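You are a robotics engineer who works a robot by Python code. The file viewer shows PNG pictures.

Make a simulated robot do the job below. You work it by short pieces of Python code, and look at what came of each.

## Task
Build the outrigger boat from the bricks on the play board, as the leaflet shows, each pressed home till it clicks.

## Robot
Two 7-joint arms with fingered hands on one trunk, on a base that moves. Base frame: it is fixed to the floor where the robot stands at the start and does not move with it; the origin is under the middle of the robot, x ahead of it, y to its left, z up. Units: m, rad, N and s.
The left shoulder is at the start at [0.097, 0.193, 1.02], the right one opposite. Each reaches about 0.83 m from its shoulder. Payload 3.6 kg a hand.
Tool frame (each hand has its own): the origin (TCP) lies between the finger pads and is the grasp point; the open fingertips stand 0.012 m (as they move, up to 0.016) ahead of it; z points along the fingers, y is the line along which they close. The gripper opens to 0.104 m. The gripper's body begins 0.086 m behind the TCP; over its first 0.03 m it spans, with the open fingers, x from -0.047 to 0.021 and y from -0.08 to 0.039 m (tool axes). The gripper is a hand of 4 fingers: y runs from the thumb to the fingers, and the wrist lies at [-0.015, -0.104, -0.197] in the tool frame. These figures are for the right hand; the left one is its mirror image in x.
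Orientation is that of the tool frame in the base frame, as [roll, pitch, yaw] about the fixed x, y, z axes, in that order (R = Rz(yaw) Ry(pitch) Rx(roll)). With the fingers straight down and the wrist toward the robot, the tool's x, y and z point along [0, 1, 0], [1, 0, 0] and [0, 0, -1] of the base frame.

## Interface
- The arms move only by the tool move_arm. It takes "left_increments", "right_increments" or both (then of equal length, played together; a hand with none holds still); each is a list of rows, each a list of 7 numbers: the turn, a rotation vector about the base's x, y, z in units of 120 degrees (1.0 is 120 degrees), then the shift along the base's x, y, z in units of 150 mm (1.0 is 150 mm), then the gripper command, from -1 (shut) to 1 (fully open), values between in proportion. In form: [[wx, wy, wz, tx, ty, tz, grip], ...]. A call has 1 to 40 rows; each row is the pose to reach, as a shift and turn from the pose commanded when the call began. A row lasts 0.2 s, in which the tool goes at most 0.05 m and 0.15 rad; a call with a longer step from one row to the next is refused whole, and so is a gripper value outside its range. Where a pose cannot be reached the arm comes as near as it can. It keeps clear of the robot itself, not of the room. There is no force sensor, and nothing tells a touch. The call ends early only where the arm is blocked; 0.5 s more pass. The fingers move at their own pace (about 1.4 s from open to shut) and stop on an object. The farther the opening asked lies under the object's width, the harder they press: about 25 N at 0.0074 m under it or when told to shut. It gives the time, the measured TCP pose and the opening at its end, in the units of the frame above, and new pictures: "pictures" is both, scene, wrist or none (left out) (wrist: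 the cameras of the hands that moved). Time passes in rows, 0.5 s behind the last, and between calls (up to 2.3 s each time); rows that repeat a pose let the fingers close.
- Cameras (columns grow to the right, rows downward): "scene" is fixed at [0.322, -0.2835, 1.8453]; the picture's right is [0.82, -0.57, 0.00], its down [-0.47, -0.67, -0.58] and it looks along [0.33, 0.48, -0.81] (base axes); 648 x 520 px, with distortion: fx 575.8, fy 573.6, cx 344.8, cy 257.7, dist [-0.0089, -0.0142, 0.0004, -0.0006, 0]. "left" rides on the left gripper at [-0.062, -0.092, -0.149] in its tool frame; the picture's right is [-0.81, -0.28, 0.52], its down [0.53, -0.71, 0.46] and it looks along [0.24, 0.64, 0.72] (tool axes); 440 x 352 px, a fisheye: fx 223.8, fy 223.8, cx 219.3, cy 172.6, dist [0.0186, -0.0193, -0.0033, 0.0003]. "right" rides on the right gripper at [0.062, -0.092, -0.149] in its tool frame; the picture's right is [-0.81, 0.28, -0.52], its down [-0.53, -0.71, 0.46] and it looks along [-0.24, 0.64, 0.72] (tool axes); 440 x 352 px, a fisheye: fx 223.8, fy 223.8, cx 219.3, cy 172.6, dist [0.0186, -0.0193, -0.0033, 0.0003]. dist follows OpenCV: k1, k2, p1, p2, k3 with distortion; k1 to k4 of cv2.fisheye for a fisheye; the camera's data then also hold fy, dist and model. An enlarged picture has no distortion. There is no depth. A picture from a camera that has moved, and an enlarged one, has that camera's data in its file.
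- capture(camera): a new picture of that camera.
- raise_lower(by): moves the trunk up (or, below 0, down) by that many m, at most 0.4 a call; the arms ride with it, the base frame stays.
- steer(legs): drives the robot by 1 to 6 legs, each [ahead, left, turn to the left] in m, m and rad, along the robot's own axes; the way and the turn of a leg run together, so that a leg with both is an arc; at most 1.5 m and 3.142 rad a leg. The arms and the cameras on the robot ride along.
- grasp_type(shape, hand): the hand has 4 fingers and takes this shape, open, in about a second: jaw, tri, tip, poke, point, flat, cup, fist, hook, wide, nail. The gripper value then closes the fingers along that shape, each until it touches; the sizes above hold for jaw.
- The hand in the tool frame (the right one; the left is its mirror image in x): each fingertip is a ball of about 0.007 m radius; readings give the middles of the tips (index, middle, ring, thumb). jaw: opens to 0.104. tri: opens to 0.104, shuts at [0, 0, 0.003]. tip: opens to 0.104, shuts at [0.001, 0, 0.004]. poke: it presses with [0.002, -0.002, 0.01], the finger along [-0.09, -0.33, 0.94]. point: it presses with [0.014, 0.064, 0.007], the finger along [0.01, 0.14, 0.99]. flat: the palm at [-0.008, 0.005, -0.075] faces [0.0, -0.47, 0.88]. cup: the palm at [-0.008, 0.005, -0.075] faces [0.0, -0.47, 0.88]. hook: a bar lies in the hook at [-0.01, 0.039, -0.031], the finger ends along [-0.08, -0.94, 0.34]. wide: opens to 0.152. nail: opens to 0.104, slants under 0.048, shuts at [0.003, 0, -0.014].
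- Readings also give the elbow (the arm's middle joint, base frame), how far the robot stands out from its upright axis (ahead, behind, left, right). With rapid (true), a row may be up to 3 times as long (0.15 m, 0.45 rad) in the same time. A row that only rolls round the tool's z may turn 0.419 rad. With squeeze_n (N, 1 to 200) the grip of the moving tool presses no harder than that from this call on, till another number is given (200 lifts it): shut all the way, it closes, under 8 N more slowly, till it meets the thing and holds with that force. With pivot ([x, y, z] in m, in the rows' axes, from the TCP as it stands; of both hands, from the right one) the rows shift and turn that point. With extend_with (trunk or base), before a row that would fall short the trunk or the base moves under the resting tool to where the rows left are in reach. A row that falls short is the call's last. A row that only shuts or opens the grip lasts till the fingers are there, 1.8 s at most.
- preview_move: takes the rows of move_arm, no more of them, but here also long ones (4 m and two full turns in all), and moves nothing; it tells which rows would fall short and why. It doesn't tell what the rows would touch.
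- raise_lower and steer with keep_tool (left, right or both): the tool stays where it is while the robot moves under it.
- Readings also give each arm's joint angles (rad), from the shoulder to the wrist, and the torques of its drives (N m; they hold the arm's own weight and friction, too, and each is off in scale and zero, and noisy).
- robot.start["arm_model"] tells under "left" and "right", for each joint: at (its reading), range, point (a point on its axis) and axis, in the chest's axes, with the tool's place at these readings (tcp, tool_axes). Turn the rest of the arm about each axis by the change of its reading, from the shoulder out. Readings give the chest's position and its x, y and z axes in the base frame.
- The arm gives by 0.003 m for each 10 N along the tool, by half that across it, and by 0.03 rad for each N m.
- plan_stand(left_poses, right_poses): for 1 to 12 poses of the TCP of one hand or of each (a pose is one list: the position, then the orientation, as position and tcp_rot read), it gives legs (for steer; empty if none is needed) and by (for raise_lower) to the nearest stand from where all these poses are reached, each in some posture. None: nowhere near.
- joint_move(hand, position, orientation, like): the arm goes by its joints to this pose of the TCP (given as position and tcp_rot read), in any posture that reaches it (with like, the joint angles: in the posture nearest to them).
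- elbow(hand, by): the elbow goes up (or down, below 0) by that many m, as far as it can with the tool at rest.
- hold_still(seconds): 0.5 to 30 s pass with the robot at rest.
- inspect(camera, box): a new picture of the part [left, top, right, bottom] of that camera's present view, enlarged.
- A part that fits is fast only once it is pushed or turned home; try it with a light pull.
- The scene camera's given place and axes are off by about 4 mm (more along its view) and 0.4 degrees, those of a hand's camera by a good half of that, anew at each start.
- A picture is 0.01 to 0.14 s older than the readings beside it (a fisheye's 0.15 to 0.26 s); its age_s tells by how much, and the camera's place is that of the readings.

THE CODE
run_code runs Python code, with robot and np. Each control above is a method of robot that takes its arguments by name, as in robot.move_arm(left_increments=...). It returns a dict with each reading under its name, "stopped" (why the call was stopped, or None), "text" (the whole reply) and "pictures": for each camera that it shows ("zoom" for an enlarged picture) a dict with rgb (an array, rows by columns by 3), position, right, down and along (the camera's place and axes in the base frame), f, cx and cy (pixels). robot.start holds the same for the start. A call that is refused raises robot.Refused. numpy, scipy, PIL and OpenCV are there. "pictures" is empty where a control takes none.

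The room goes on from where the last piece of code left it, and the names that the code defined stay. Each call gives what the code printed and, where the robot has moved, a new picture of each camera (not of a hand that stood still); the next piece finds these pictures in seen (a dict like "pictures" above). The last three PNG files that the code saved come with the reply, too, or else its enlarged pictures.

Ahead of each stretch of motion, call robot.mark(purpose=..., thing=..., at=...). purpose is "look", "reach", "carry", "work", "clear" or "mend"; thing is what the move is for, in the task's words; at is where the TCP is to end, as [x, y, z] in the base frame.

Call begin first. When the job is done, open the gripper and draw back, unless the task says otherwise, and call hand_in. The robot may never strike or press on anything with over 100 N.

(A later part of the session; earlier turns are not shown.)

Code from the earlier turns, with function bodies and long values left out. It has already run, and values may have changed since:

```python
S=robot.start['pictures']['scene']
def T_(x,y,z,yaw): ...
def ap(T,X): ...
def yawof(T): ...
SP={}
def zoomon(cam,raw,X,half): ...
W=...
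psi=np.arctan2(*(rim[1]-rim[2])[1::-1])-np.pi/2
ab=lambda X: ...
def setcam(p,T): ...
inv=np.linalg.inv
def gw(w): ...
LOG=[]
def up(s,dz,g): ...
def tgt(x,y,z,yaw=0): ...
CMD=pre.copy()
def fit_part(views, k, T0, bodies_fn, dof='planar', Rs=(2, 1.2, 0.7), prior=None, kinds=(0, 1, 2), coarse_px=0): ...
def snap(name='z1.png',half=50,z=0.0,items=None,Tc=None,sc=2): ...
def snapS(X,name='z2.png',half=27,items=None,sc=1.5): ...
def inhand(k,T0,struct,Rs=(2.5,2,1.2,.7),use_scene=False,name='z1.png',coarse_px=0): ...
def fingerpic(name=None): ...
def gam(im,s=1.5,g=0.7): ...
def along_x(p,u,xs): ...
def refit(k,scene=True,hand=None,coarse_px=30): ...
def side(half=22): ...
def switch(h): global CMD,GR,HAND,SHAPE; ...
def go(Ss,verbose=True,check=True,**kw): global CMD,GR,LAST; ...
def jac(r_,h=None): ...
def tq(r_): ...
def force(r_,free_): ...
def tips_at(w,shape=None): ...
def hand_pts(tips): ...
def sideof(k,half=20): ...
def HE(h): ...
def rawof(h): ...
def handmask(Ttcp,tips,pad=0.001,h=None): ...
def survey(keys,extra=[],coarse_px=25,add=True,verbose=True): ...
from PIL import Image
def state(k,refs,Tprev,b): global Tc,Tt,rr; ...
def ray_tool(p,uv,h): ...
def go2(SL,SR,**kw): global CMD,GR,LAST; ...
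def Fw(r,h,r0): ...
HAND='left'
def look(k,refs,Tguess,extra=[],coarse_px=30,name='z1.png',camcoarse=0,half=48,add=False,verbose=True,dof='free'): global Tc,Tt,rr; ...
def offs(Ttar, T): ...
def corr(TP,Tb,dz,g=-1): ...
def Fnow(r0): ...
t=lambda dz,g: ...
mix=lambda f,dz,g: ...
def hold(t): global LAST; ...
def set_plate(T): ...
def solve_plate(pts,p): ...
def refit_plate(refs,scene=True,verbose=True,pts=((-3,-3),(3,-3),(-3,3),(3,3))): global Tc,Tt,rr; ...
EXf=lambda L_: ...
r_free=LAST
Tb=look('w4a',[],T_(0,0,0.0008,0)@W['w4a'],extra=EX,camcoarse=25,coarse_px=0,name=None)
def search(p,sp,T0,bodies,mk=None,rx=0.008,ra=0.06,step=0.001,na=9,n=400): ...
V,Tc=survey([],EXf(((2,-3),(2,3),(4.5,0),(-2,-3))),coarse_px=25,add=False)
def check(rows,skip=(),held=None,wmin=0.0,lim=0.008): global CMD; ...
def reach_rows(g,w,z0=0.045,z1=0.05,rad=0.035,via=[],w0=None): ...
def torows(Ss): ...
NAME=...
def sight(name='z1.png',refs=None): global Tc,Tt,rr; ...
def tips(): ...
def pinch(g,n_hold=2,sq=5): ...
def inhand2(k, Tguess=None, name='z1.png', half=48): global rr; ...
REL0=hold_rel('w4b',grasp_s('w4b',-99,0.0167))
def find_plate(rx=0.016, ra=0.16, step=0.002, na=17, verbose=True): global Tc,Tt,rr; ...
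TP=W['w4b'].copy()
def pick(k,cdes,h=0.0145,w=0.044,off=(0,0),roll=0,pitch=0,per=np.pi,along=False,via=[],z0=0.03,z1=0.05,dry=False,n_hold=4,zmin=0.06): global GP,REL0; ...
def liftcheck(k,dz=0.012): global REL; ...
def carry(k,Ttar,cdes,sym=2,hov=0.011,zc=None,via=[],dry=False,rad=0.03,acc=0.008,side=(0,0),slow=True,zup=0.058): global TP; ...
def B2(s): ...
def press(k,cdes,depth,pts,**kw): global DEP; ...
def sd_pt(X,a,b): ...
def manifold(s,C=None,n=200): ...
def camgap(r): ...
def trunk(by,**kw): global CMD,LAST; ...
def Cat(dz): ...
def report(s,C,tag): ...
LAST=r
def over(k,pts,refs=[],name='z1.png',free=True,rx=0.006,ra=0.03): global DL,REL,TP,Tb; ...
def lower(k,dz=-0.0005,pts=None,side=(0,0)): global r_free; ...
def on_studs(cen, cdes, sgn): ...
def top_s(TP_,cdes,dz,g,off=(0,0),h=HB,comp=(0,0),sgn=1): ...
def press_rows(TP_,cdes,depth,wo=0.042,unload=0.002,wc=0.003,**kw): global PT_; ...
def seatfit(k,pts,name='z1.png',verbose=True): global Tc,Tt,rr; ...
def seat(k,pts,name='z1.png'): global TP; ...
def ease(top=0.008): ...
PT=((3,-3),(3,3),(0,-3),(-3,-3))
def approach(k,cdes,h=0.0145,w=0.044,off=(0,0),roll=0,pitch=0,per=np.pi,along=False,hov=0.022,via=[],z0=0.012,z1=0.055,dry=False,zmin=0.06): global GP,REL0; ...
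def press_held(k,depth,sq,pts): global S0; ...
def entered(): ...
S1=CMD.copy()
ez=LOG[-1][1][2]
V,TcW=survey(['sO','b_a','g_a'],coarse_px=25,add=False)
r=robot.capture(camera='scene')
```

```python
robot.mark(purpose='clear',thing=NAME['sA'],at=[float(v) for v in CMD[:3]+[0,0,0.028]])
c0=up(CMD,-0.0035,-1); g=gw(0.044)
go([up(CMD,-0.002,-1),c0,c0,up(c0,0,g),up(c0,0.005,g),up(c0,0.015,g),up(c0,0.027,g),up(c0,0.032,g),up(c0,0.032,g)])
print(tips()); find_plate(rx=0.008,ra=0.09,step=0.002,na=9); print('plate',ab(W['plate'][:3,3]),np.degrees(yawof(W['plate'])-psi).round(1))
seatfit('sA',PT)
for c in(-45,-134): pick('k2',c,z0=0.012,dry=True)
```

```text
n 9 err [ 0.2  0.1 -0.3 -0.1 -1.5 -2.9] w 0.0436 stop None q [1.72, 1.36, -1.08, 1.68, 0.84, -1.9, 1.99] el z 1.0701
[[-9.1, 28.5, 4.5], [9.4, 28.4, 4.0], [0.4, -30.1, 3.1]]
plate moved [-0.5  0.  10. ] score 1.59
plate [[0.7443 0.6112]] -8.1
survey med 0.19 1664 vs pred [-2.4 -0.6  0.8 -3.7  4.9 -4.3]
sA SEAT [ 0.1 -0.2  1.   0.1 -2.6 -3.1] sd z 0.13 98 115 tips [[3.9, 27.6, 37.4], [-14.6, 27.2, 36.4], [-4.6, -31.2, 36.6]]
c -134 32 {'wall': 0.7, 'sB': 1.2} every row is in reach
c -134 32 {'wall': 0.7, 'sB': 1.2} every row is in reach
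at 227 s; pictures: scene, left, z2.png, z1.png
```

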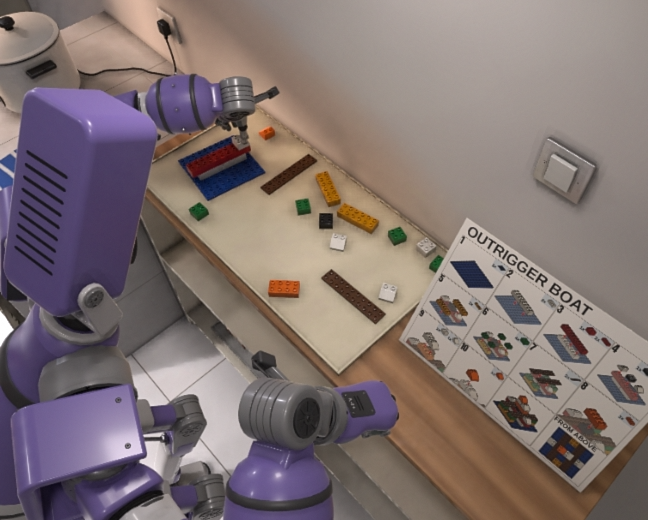

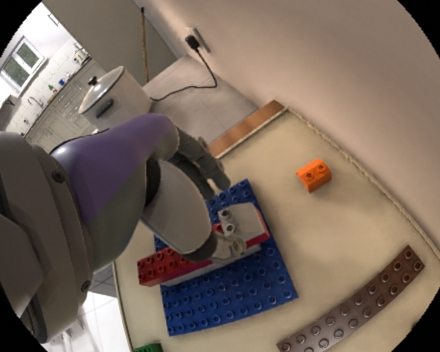

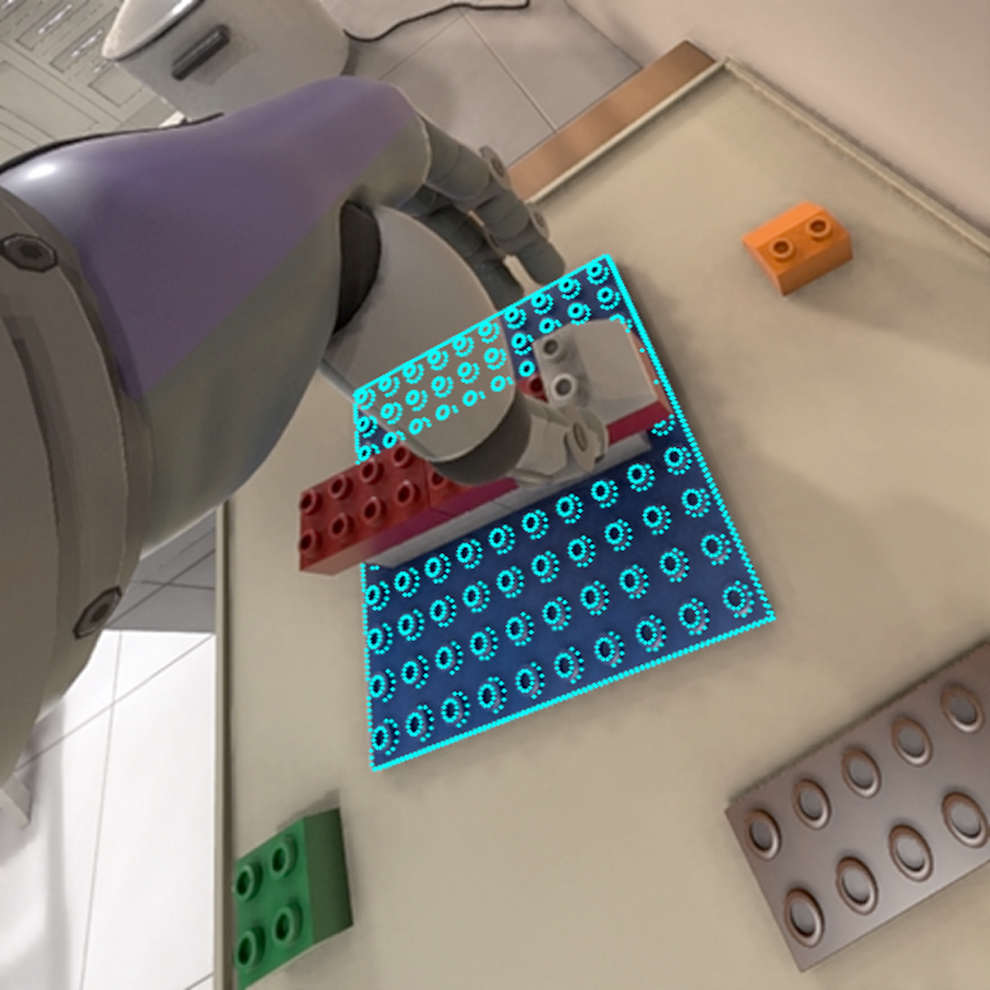

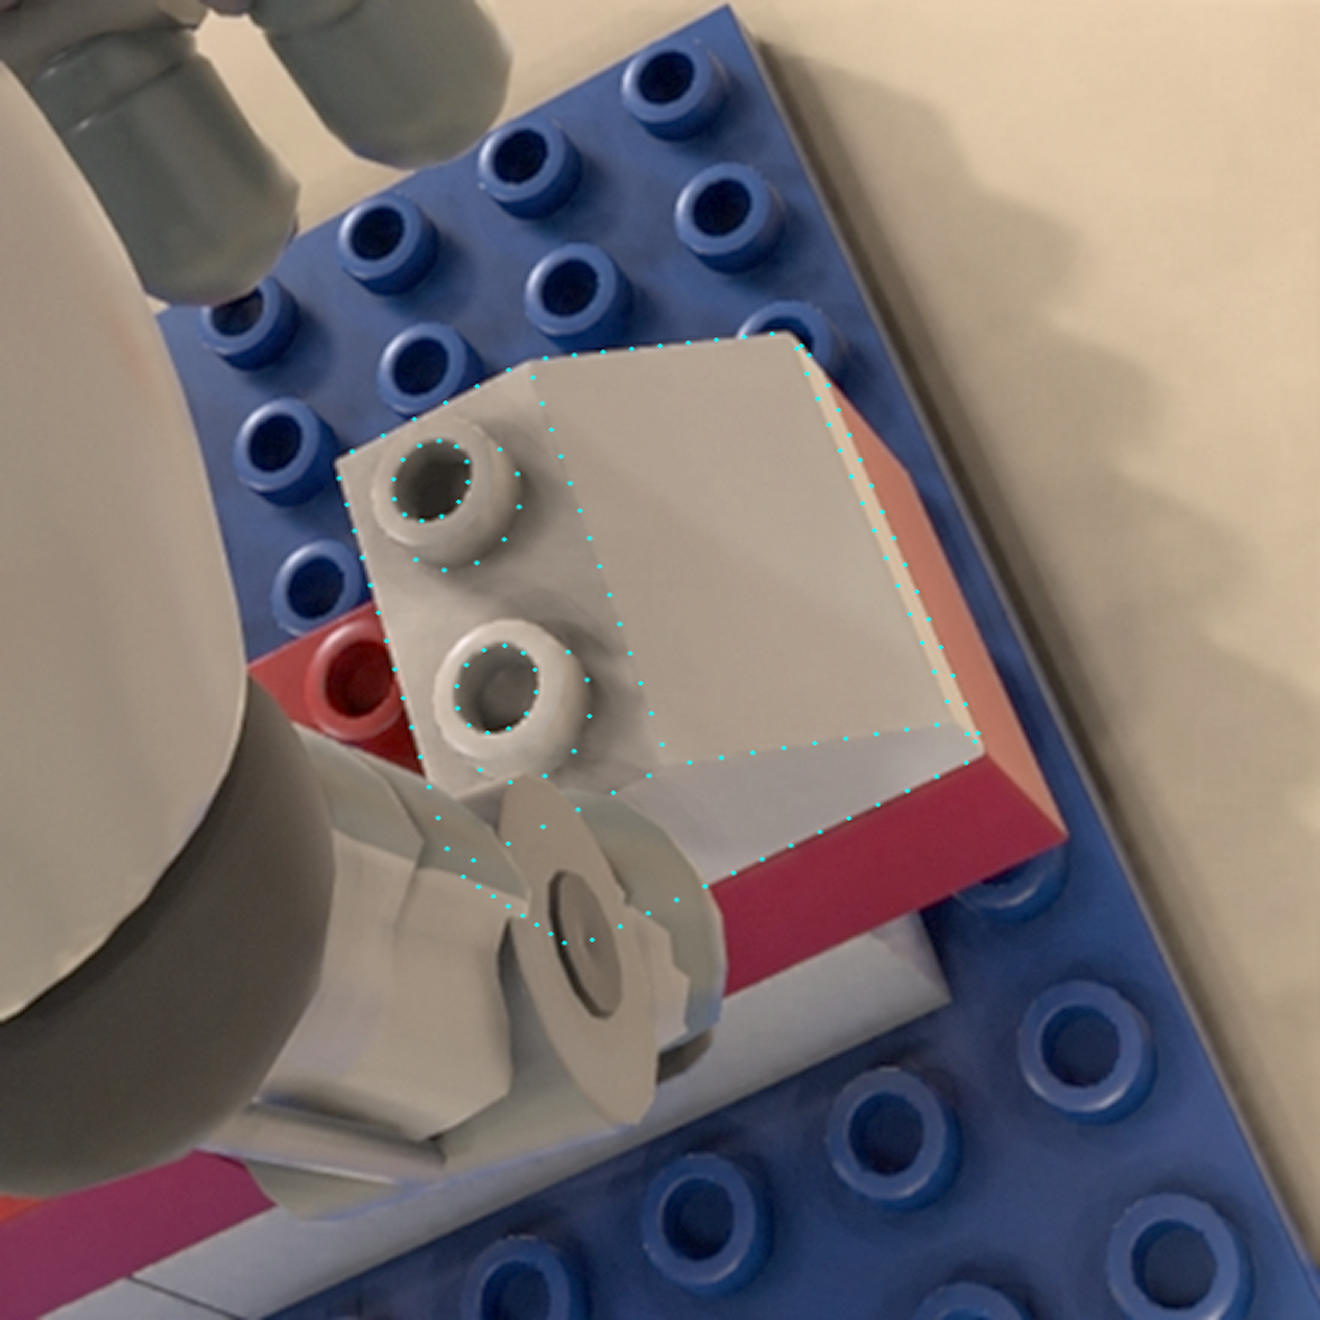

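```python
p=zoomon('left',rawof('left'),ap(W['sA'],[0.008,-0.016,0]),25)
p2=zoomon('scene',robot.capture(camera='scene')['pictures']['scene'],ap(W['sA'],[0.0,-0.016,0]),27)
a=Image.fromarray(gam(p['rgb'])).resize((700,700)); b=Image.fromarray(gam(p2['rgb'])).resize((700,700))
Image.fromarray(np.hstack([np.array(a),np.array(b)])).save('z1.png')
for k in W: print(k,ab(W[k][:3,3]),np.degrees(yawof(W[k])-psi).round(0))
for c in(-134,-45,46): 
    try: pick('k2',c,z0=0.012,per=np.pi/2,dry=True)
    except Exception as e: print(e)
```

```text
plate [[0.7443 0.6112]] -8.0
w4a [[0.776  0.6068]] -8.0
w4b [[0.7126 0.6157]] -8.0
r4a [[0.6968 0.618 ]] -8.0
r4b [[0.7918 0.6045]] -188.0
r2 [[0.7443 0.6112]] -8.0
k2 [[0.8137 0.2975]] -44.0
y6a [[0.8838 0.3678]] 66.0
y6b [[0.8724 0.2533]] 103.0
g_a [[0.6184 0.5223]] 1.0
g_b [[0.8038 0.3661]] -31.0
g_c [[0.9007 0.1551]] -18.0
g_d [[0.9089 0.0361]] 6.0
w2 [[0.9239 0.0889]] -4.0
o4 [[0.6256 0.2224]] -46.0
b_a [[0.8523 0.4741]] 2.0
b_b [[0.7218 0.1133]] 92.0
sA [[0.8077 0.6023]] -8.0
sB [[0.792  0.2335]] -147.0
sC [[0.7773 0.0641]] -152.0
sO [[0.9025 0.6237]] 85.0
c -134 32 {'wall': 0.7, 'sB': 1.2} every row is in reach
c -44 21 {'y6b': -4.0} every row is in reach
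c 46 12 {'y6a': 4.4} every row is in reach
at 227 s; pictures: scene, z1.png
```

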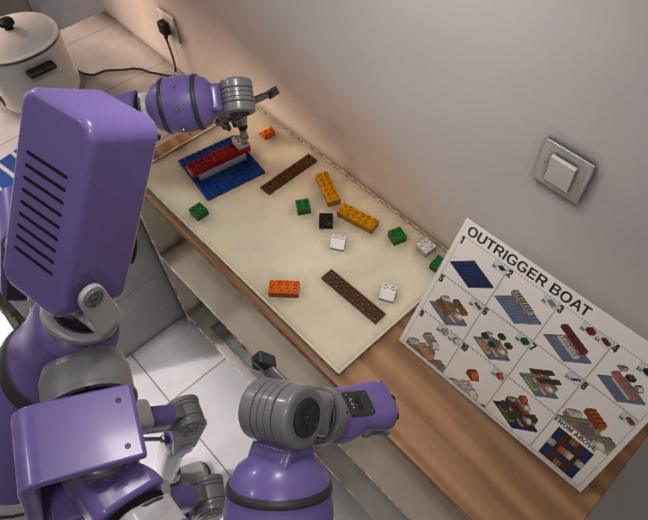

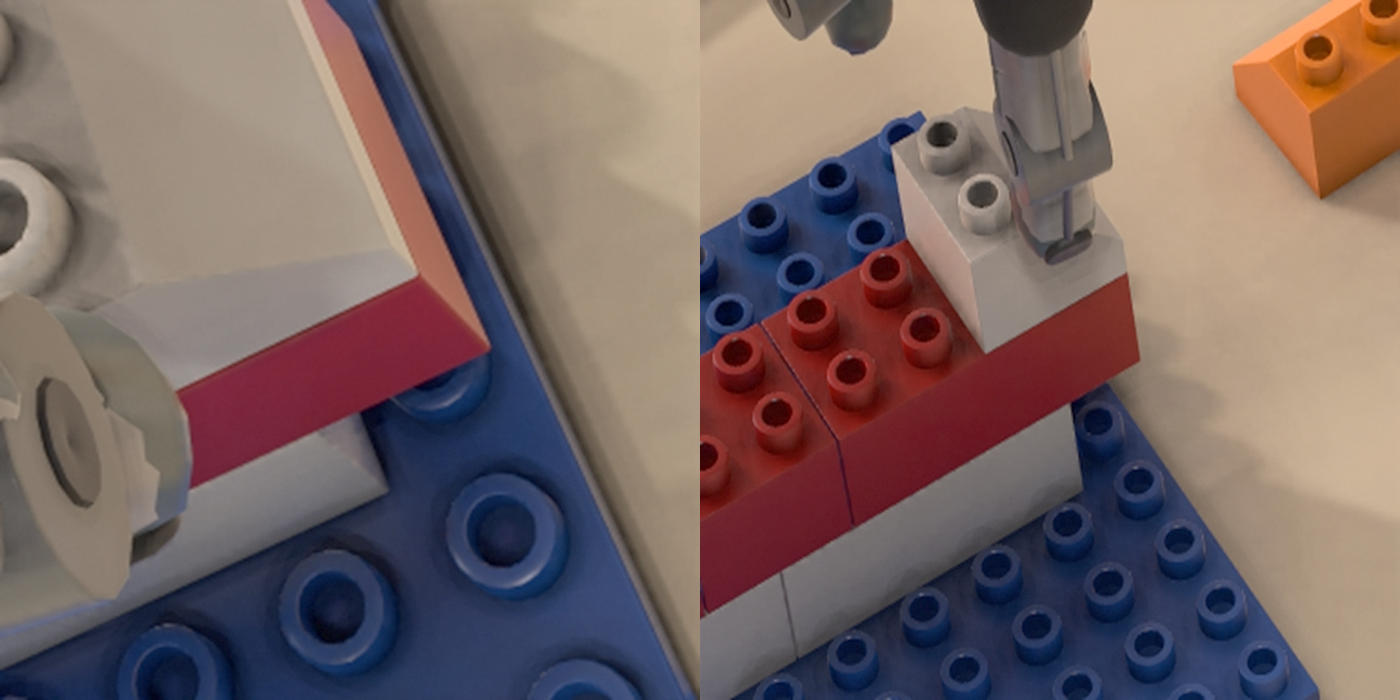

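```python
Wb={k:W[k].copy() for k in W}
for k in ['k2','y6a','y6b','g_a','g_b','g_c','w2','o4','sB','sC','sO']:
    try: refit(k,coarse_px=20)
    except Exception as e: print(k,e)
Wn={k:W[k].copy() for k in W}
for k in Wb: W[k]=Wb[k]
```

```text
k2 moved [0.  0.  1.5] 0.3 156
y6a moved [0.1 0.  1.1] 0.18 344
y6b moved [ 0.1 -0.   0.5] 0.22 347
g_a moved [-0.3 -0.1  0.3] 0.17 153
g_b moved [-0.1 -0.2  1. ] 0.21 153
g_c moved [ 0.   0.2 -0.5] 0.23 156
w2 moved [ 0.1 -0.   0. ] 0.15 153
o4 moved [ 0.1 -0.   0.9] 0.2 252
sB moved [-0.1  0.3  5.7] 0.18 136
sC moved [-0.2  0.   4. ] 0.18 135
sO moved [-0.1  0.1  1. ] 0.21 138
at 227 s; pictures: 1048_zoom.png, 1049_zoom.png, 1050_zoom.png
```

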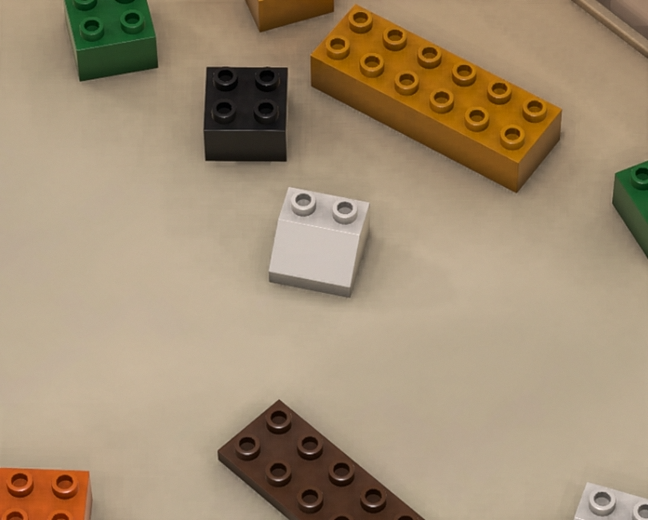

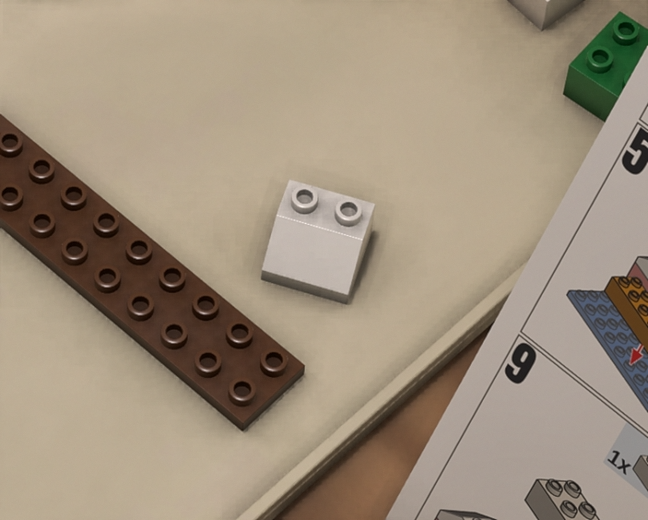

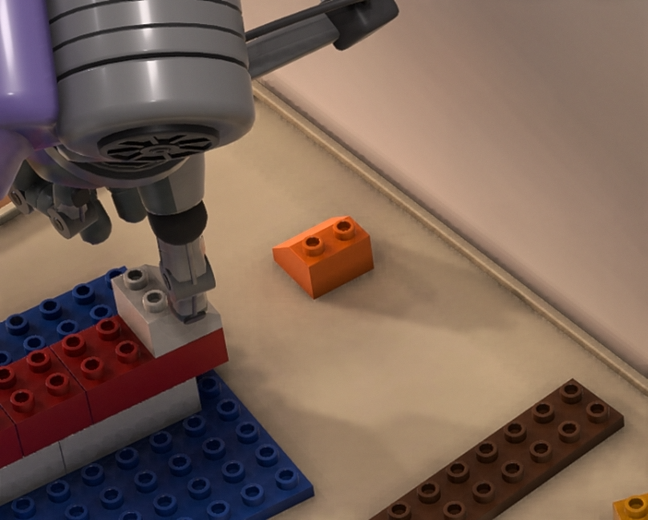

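```python
pick('k2',46,per=np.pi/2,z0=0.012)
REL=inhand2('k2',REL0)
carry('k2',tgt(0,0,2),83,sym=4,dry=True);
```

```text
c 46 12 {'y6a': 4.4} every row is in reach
n 18 err [ 0.2 -0.3 -0.3 -0.9  2.1 -3.4] w 0.0279 stop None q [1.9, 0.77, -1.47, 1.69, 0.81, -1.83, 2.01] el z 1.0373
took 4.9 tips [[-8.9, 20.0, 4.1], [9.9, 21.2, 4.1], [0.0, -21.3, 3.2]]
k2 in hand vs guess [ -0.3  -0.3   3.4 -13.6  13.5   5.3] med 0.35 62 84 tips [[9.1, 20.1, 10.4], [-9.7, 21.4, 10.1], [0.0, -21.1, 10.6]] z 1.1
c 82 tilt [-14. -14.] 17 {} every row is in reach
at 232 s; pictures: scene, left, z1.png
```

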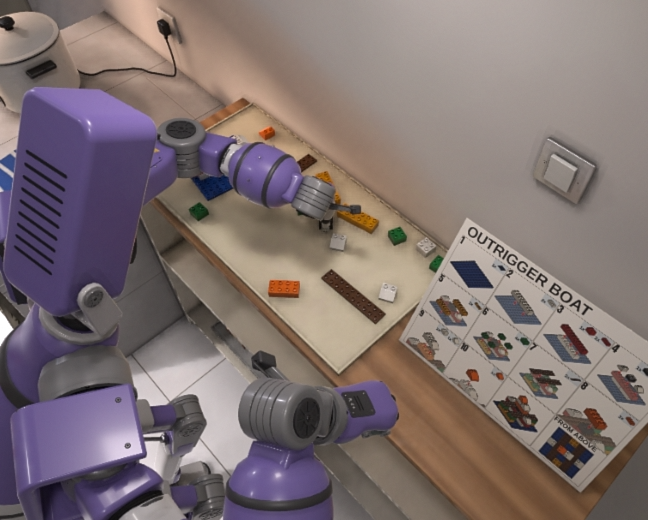

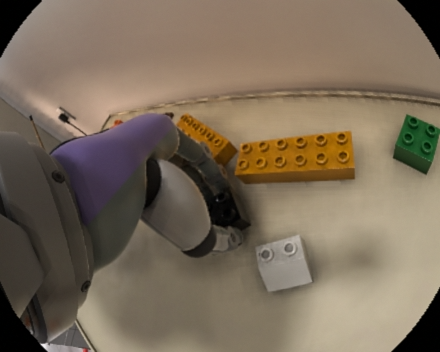

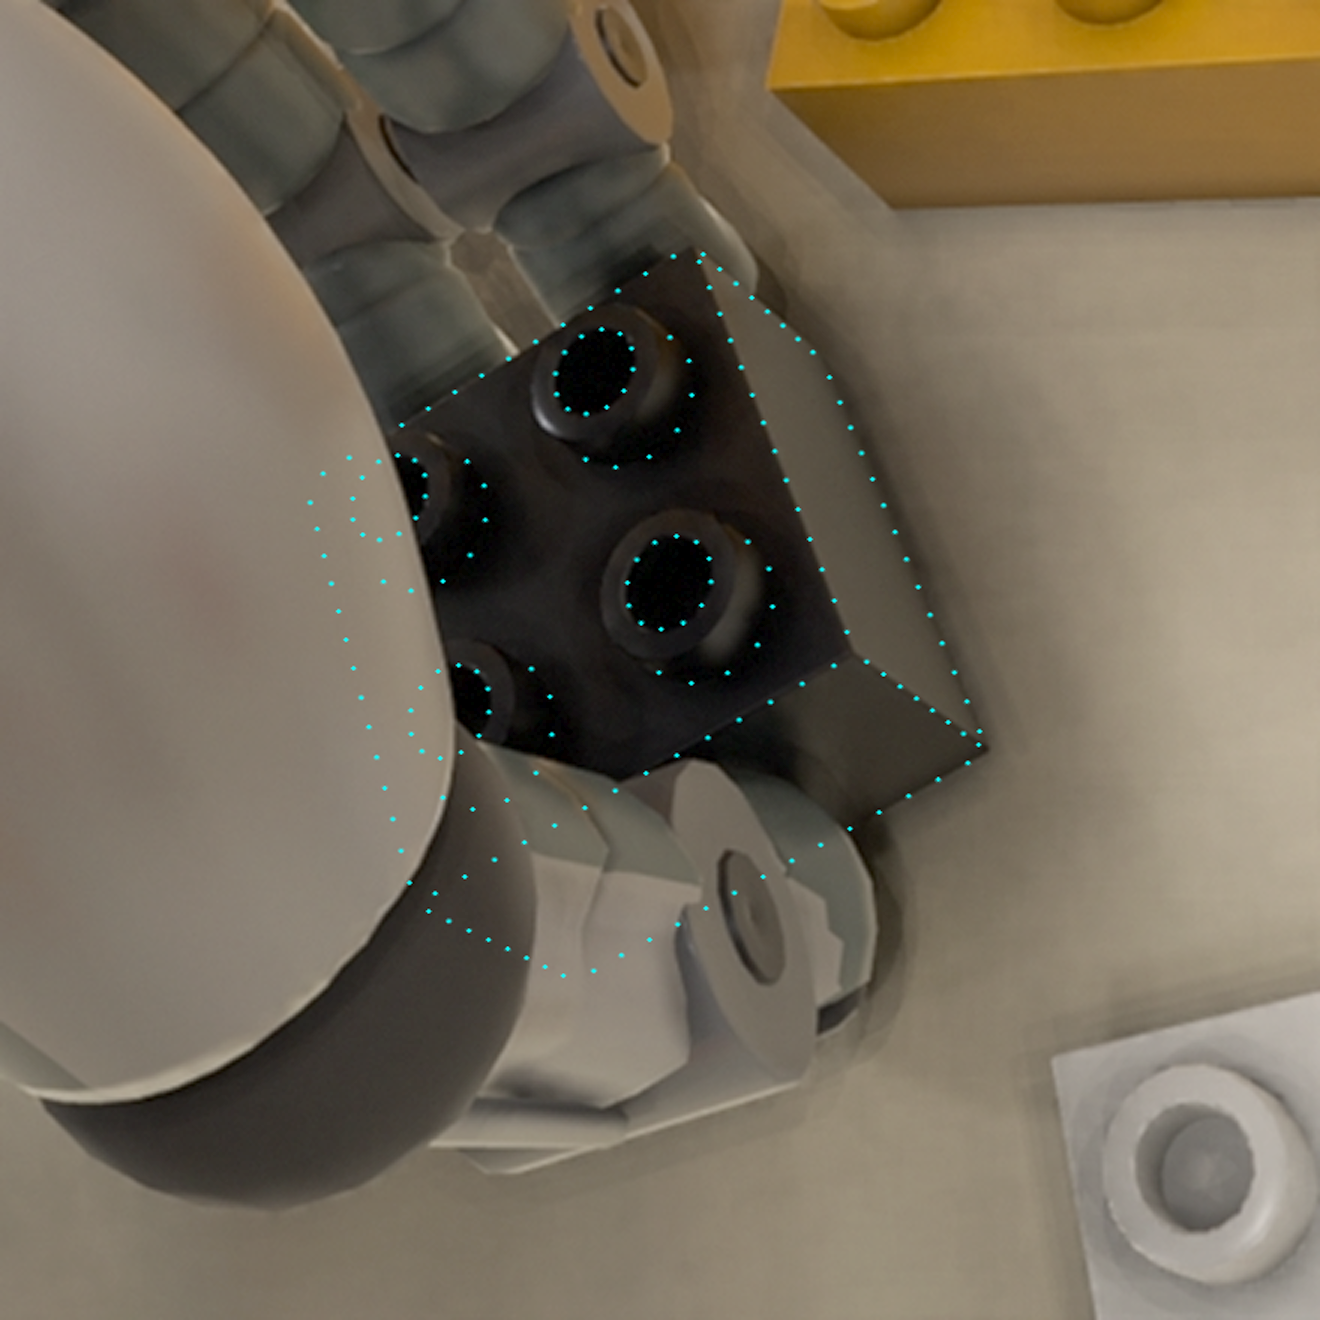

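```python
carry('k2',tgt(0,0,2),83,sym=4,zup=0.07)
PT=((3,-3),(3,3),(0,-3),(-3,-3))
over('k2',PT)
```

```text
c 82 tilt [-14. -14.] 17 {} every row is in reach
n 19 err [-0.5  0.2 -1.  -2.8  1.6 -0.9] w 0.0279 stop None q [1.96, 1.53, -1.43, 1.88, 0.97, -1.86, 2.07] el z 1.0861
plate moved [ 2.5 -0.5  0. ] score 1.65
k2 in hand vs guess [  0.4  -0.1   0.   -4.2 -14.8  -0.4] med 0.17 77 88 tips [[8.9, 20.2, 10.3], [-8.4, 20.3, 10.7], [-0.2, -21.1, 10.5]] z 54.8
survey med 0.29 1437 vs pred [-0.6 -0.1 -0.4 -0.2  0.  -1.9]
k2 vs guess [ 1.6  0.3  0.7 -0.2 -1.8  2.1] sd [0.07 0.16 0.21 2.59 1.72 1.52] med 0.17 89 tips [[8.8, 20.3, 10.2], [-8.5, 20.4, 10.6], [-0.3, -21.0, 10.4]]
rel change [ 0.1 -0.1  0.1  1.3  0.2 -0.5] OFF [ -1.    0.9  10.8  -3.6 -15.   -1.1]
at 236 s; pictures: scene, left, z2.png, z1.png
```

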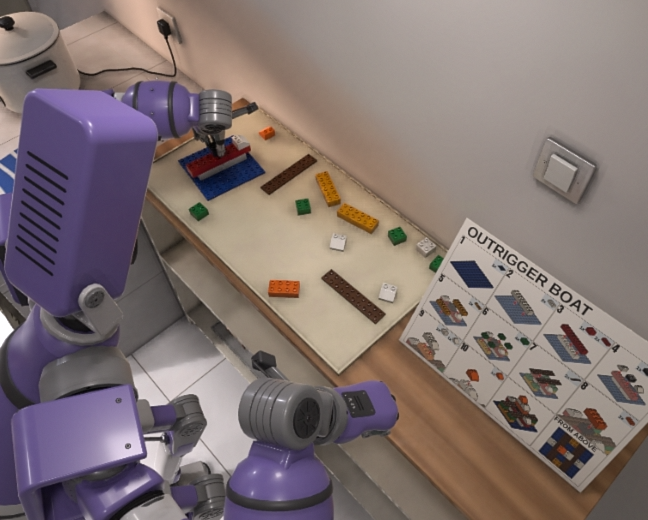

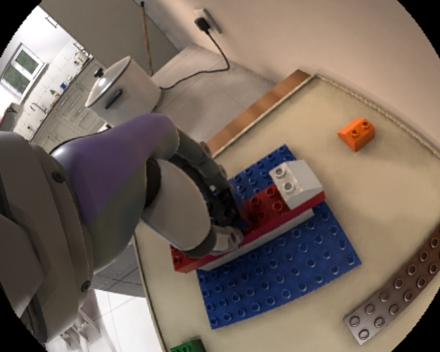

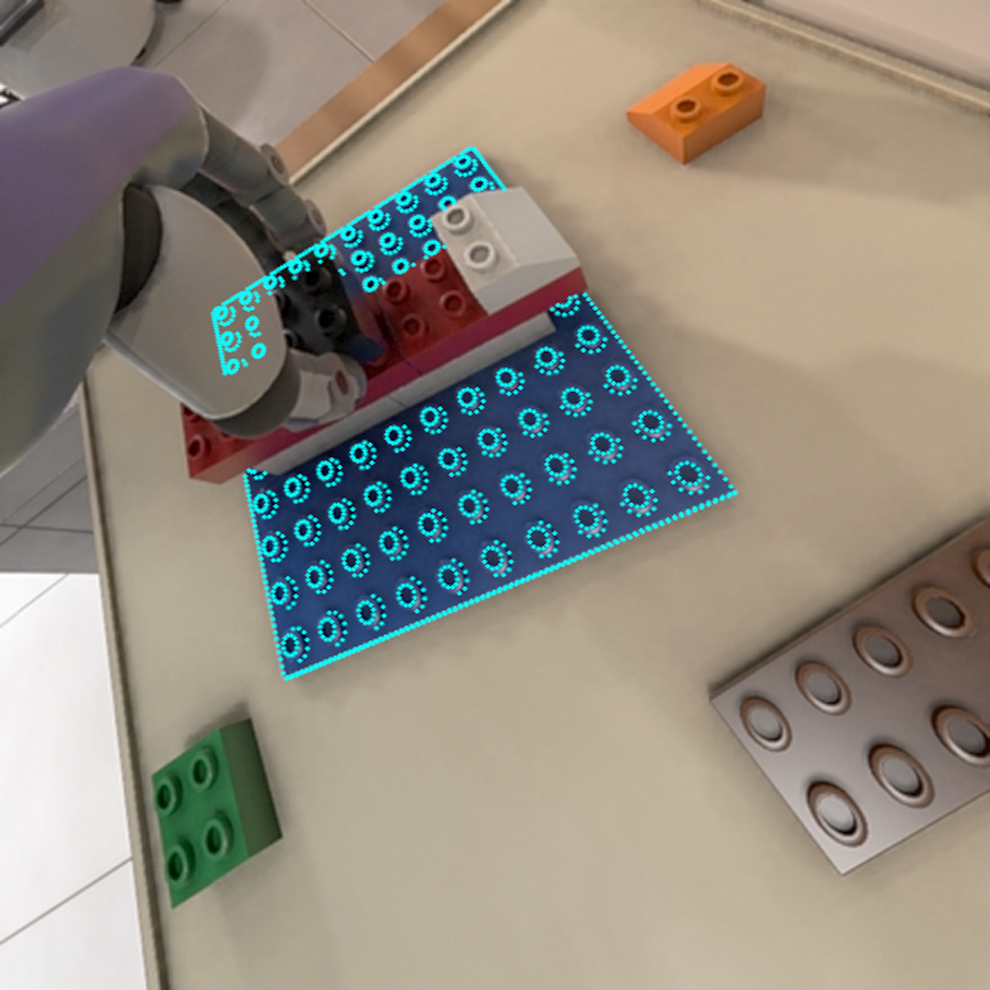

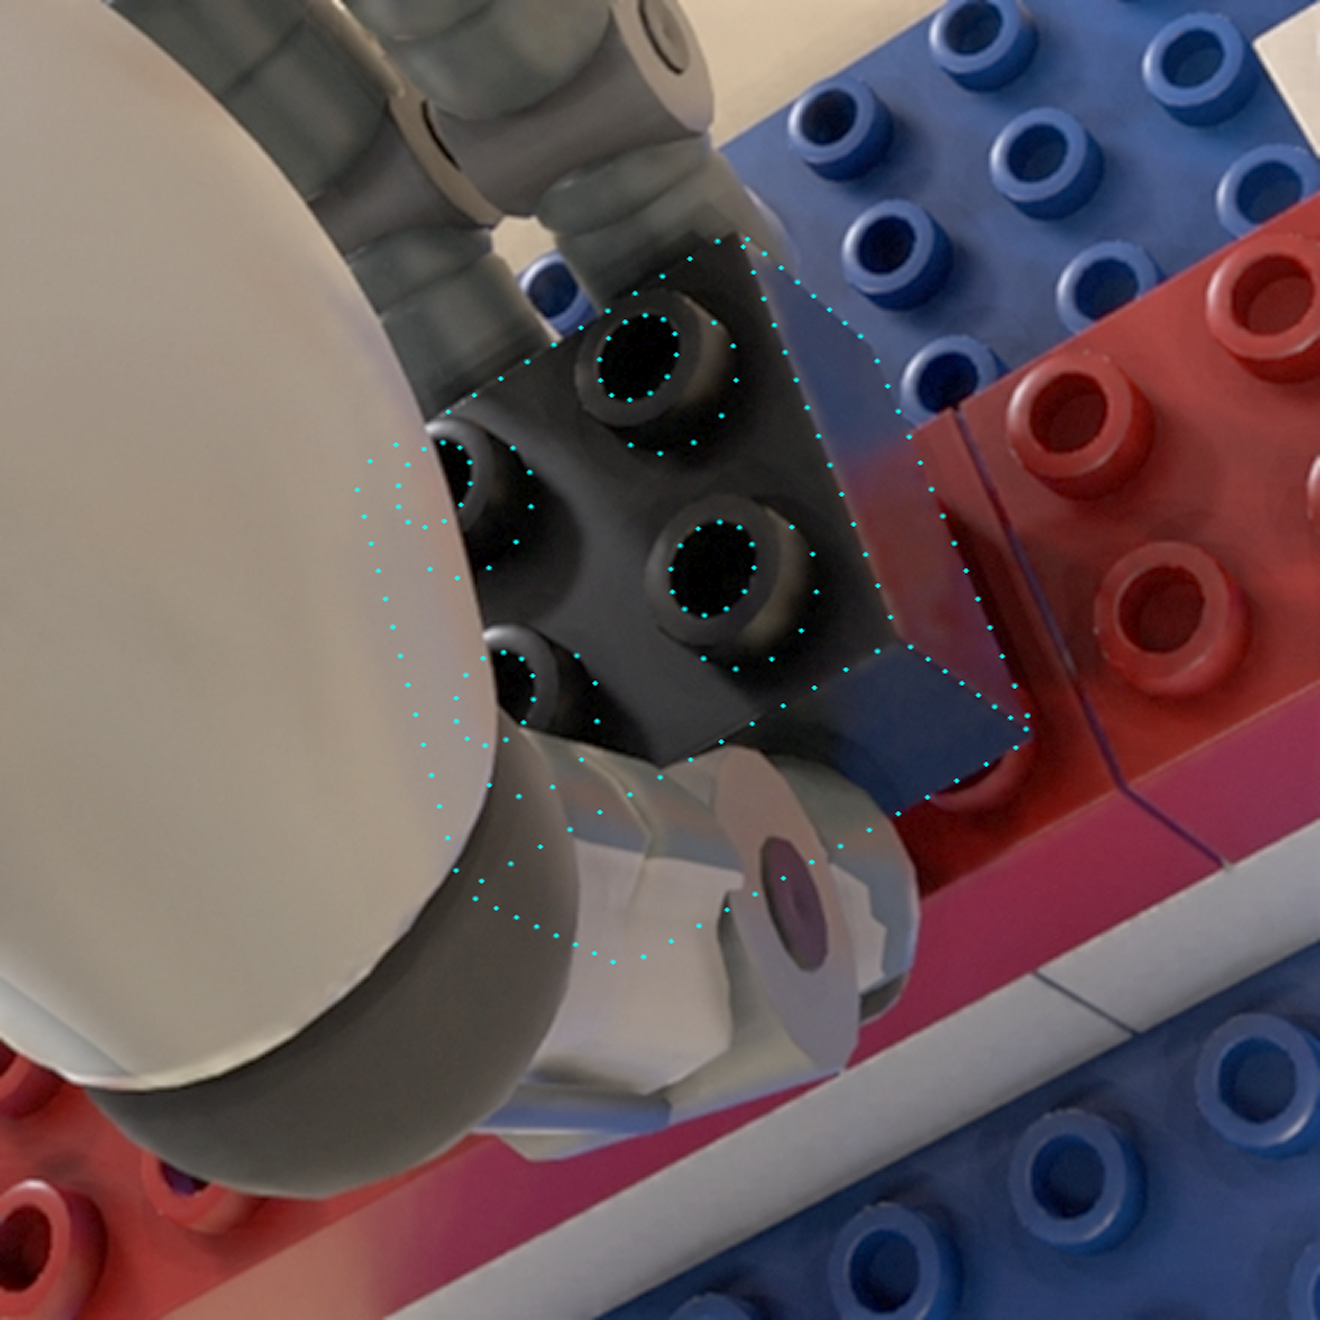

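```python
lower('k2',dz=-0.0015,pts=PT)
if entered():
    press('k2',83,0.011,PT,unload=0.003,sgn=-1)
```

```text
n 8 err [ 0.9  0.9  2.4  0.1  1.6 -1.4] w 0.0283 stop None q [1.93, 1.51, -1.44, 1.87, 0.96, -1.85, 2.08] el z 1.0898
F [-0.3 -0.2  5.2] [[-8.9, 20.0, 4.1], [8.4, 20.0, 3.7], [0.0, -21.3, 3.2]]
survey med 0.28 1345 vs pred [ 0.4 -0.4  0.1 -2.7 -2.1  0.3]
k2 vs guess [-0.1  0.   1.9 -5.1 -1.5  1.4] sd [0.07 0.14 0.21 2.47 1.75 1.52] med 0.19 90 tips [[9.0, 20.3, 8.1], [-8.3, 20.4, 8.5], [-0.2, -20.9, 8.1]]
rel change [-0.2 -0.1  2.2 -4.   1.7  0.9] OFF [-0.2  0.3  3.  -3.1  0.5  1.7]
along the view [-0.  -0.   3.5]
n 13 err [ -0.4   1.   12.3   4.8 -11.2  -5.8] w 0.0019 stop None q [1.93, 1.61, -1.39, 1.96, 0.94, -1.73, 1.86] el z 1.0933
took 5.7 F [-2.9 -1.1 24.6] [[-8.4, 6.4, 3.0], [9.4, 6.6, 2.6], [0.9, -5.8, 2.5]]
plate moved [-1.8 -1.2 -0. ] score 1.72
survey med 0.28 1399 vs pred [-0.2  0.9  0.4  1.9 -0.9 -2.4]
k2 SEAT [ -0.   -0.1   0.9 -10.8  -3.6  -2.2] sd z 0.20 59 91 tips [[6.9, 4.8, 30.5], [-10.3, 9.2, 30.8], [-5.0, -4.8, 30.7]]
at 243 s; pictures: scene, left, z2.png, z1.png
```

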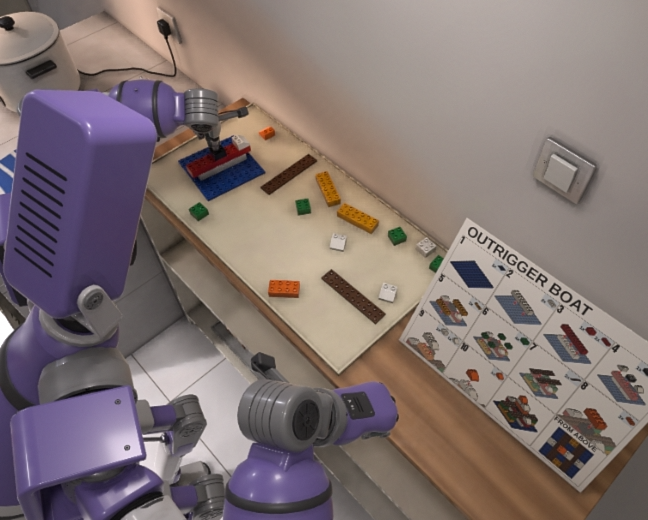

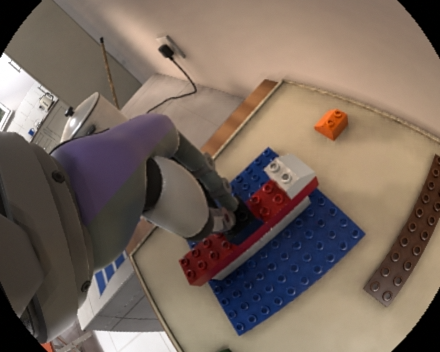

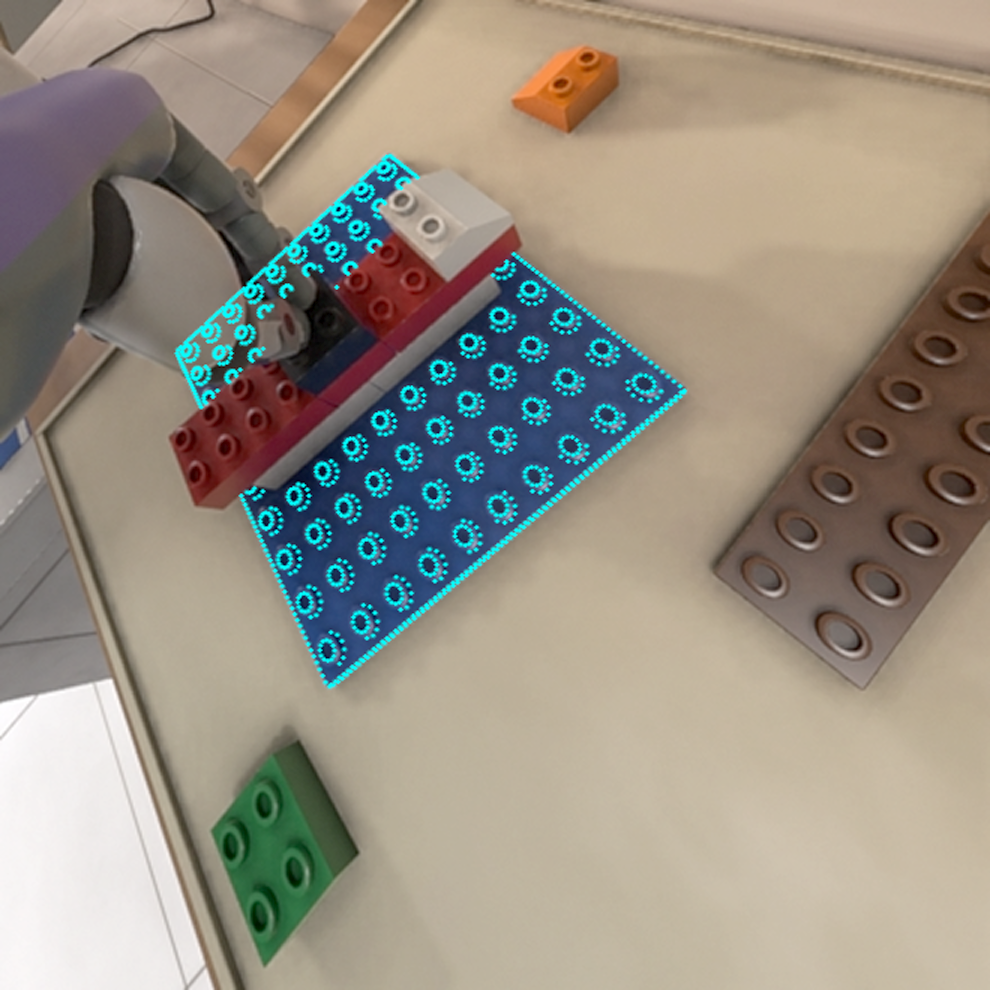

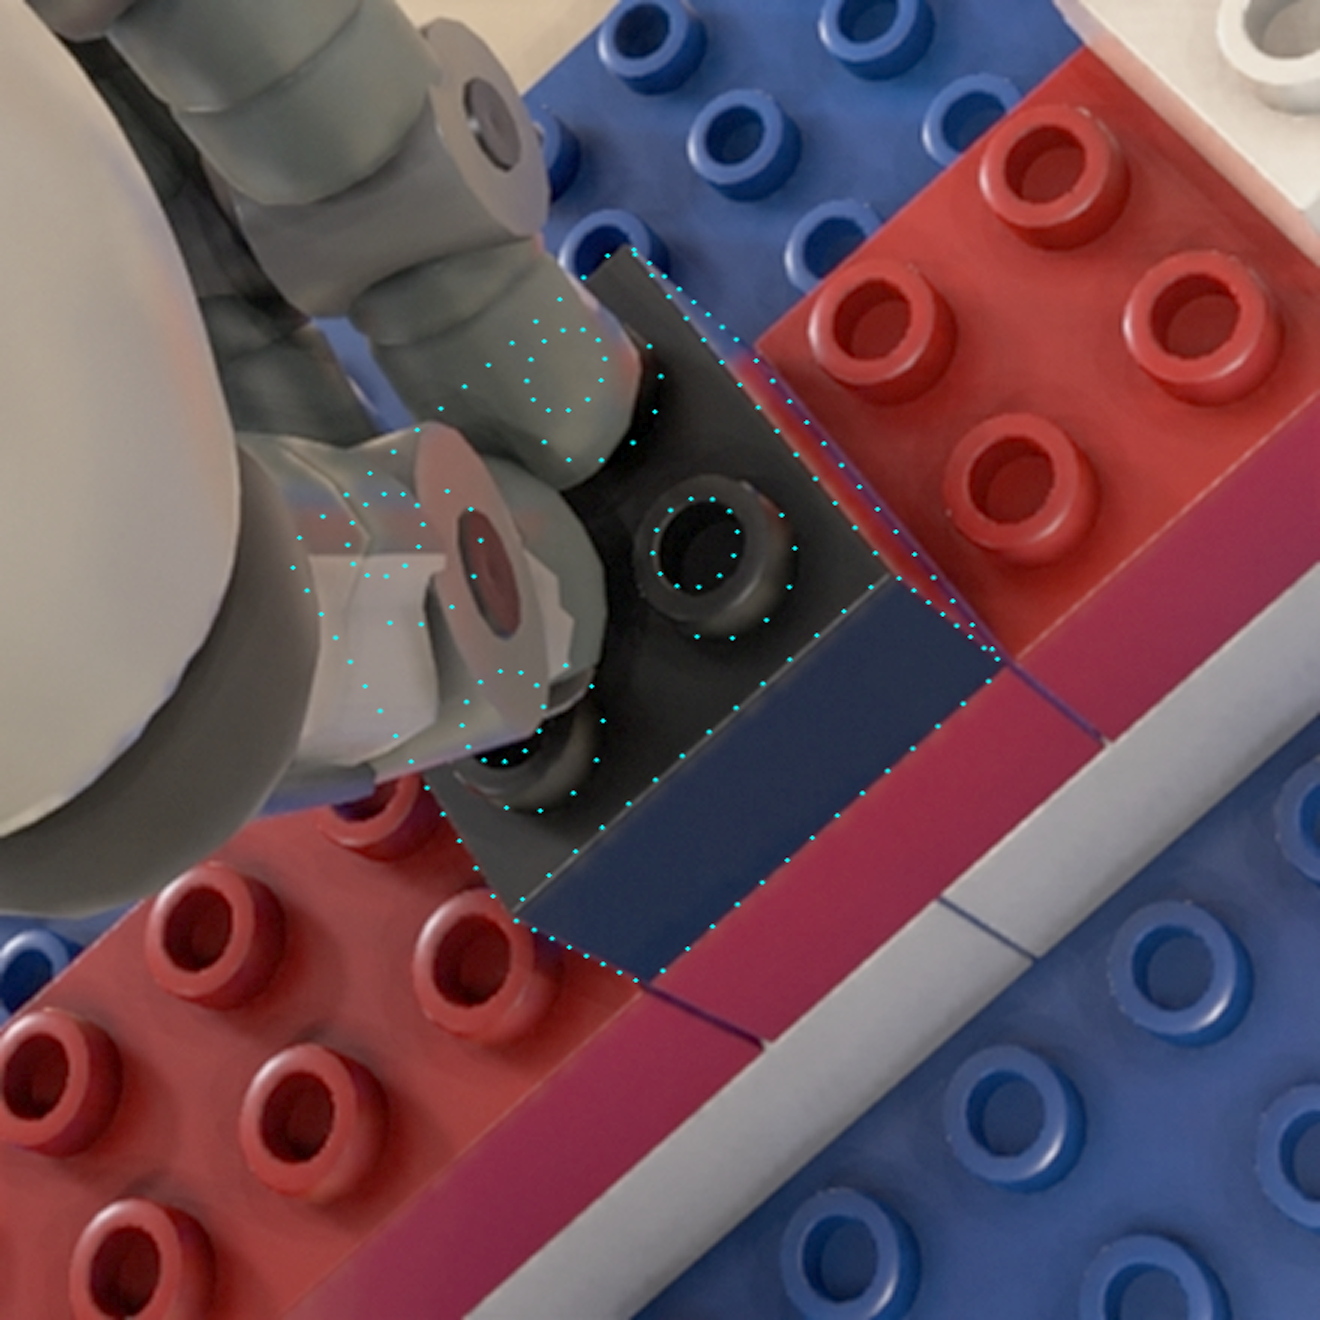

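```python
def seam(k,X=None,hs=27,hh=25,name='z1.png'):
    X=ap(W[k],[0,0,0.002]) if X is None else X
    p=zoomon('left',rawof('left'),X,hh)
    p2=zoomon('scene',S,X,hs)
    a=Image.fromarray(gam(p['rgb'])).resize((760,760),Image.LANCZOS); b=Image.fromarray(gam(p2['rgb'])).resize((947,760),Image.LANCZOS)
    Image.fromarray(np.hstack([np.array(a),np.array(b)])).save(name)
seam('k2',tgt(0.5,-1,2)[:3,3])
def relfit(ks,pts):
    V,Tc_=survey([],EXf(pts),coarse_px=25,add=False,verbose=False); Tt_=Tc_@inv(HE(HAND)); mk=handmask(Tt_,LAST[HAND+'_fingertips'],0.002); rr=rawof(HAND)
    for k in ks:
        vs=[(setcam(zoomon(HAND,rr,ap(W[k],[0,0,.012]),45),Tc_),mk)]
        bf=lambda T:[(SP[j],T_(0,0,-0.001,0)@W[j]) for j in W if j!=k]+[(SP[k],T)]
        T,sd,r_=fit_part(vs,k,T_(0,0,0.0004,0)@W[k],bf,Rs=(1.5,1,.7),prior=[.003,.003,.003,.003,.003,.003]); print(k,offs(W[k],T).round(1),(sd*1e3).round(2),np.median(abs(r_)).round(2),len(r_))
relfit(['k2','r4b','sA','r4a'],PT)
```

```text
k2 [-0.  -0.   0.9 -5.2 -1.5 -2.1] [0.04 0.13 0.26 2.   1.87 1.24] 0.32 91
r4b [ 0.   0.4 -0.2  5.6 -0.7 -2.2] [0.02 0.06 0.11 1.43 1.86 1.15] 0.24 143
sA [-0.2 -0.5  1.   4.9 -0.1 -1.8] [0.02 0.07 0.12 1.45 1.14 0.94] 0.1 142
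r4a [-0.3  0.4 -0.3  2.4 -0.5  0.7] [0.09 0.09 0.18 1.33 1.78 0.98] 0.17 148
at 243 s; pictures: z1.png
```

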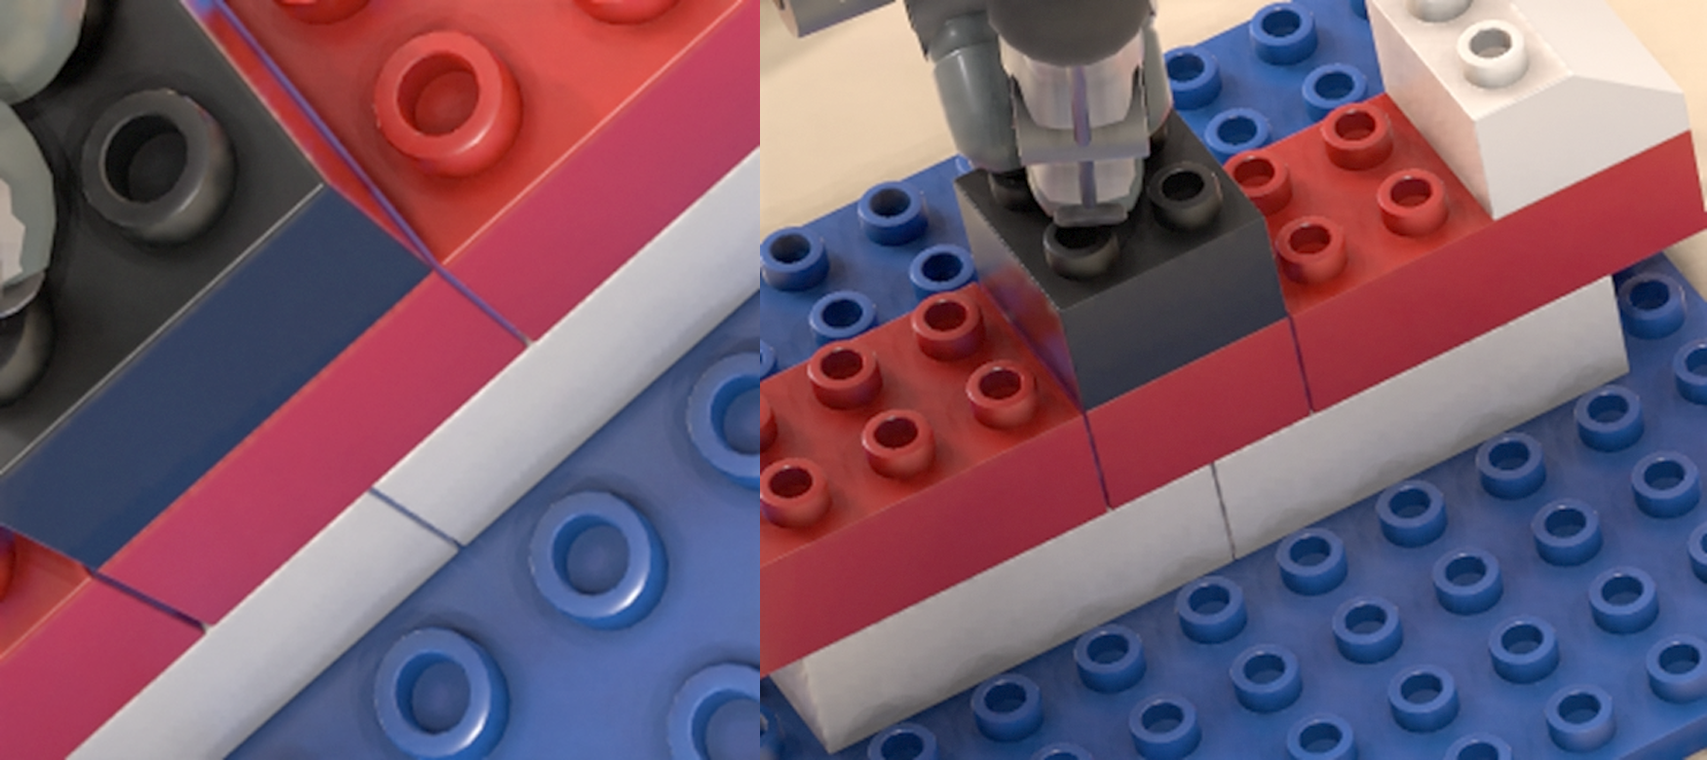

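```python
ease()
for k,c in(('sC',-62),('sB',-57)):
    approach(k,c,h=0.0128,off=(-0.0045,0),z1=0.065,z0=0.015,dry=True)
```

```text
n 7 err [ 0.4  0.1 -1.1 -0.2 -0.2  3.4] w 0.0032 stop None q [1.94, 1.61, -1.37, 1.96, 0.96, -1.76, 1.84] el z 1.0933
[[-8.6, 8.8, 4.4], [9.1, 9.1, 4.1], [0.0, -10.2, 3.4]]
plate moved [ 0.  0. -0.] score 1.73
plate [[0.7448 0.6094]] -8.1
c -62 26 {'sC': 5.7} every row is in reach
c -57 25 {'sB': 5.7} every row is in reach
at 245 s; pictures: scene, left, z2.png
```

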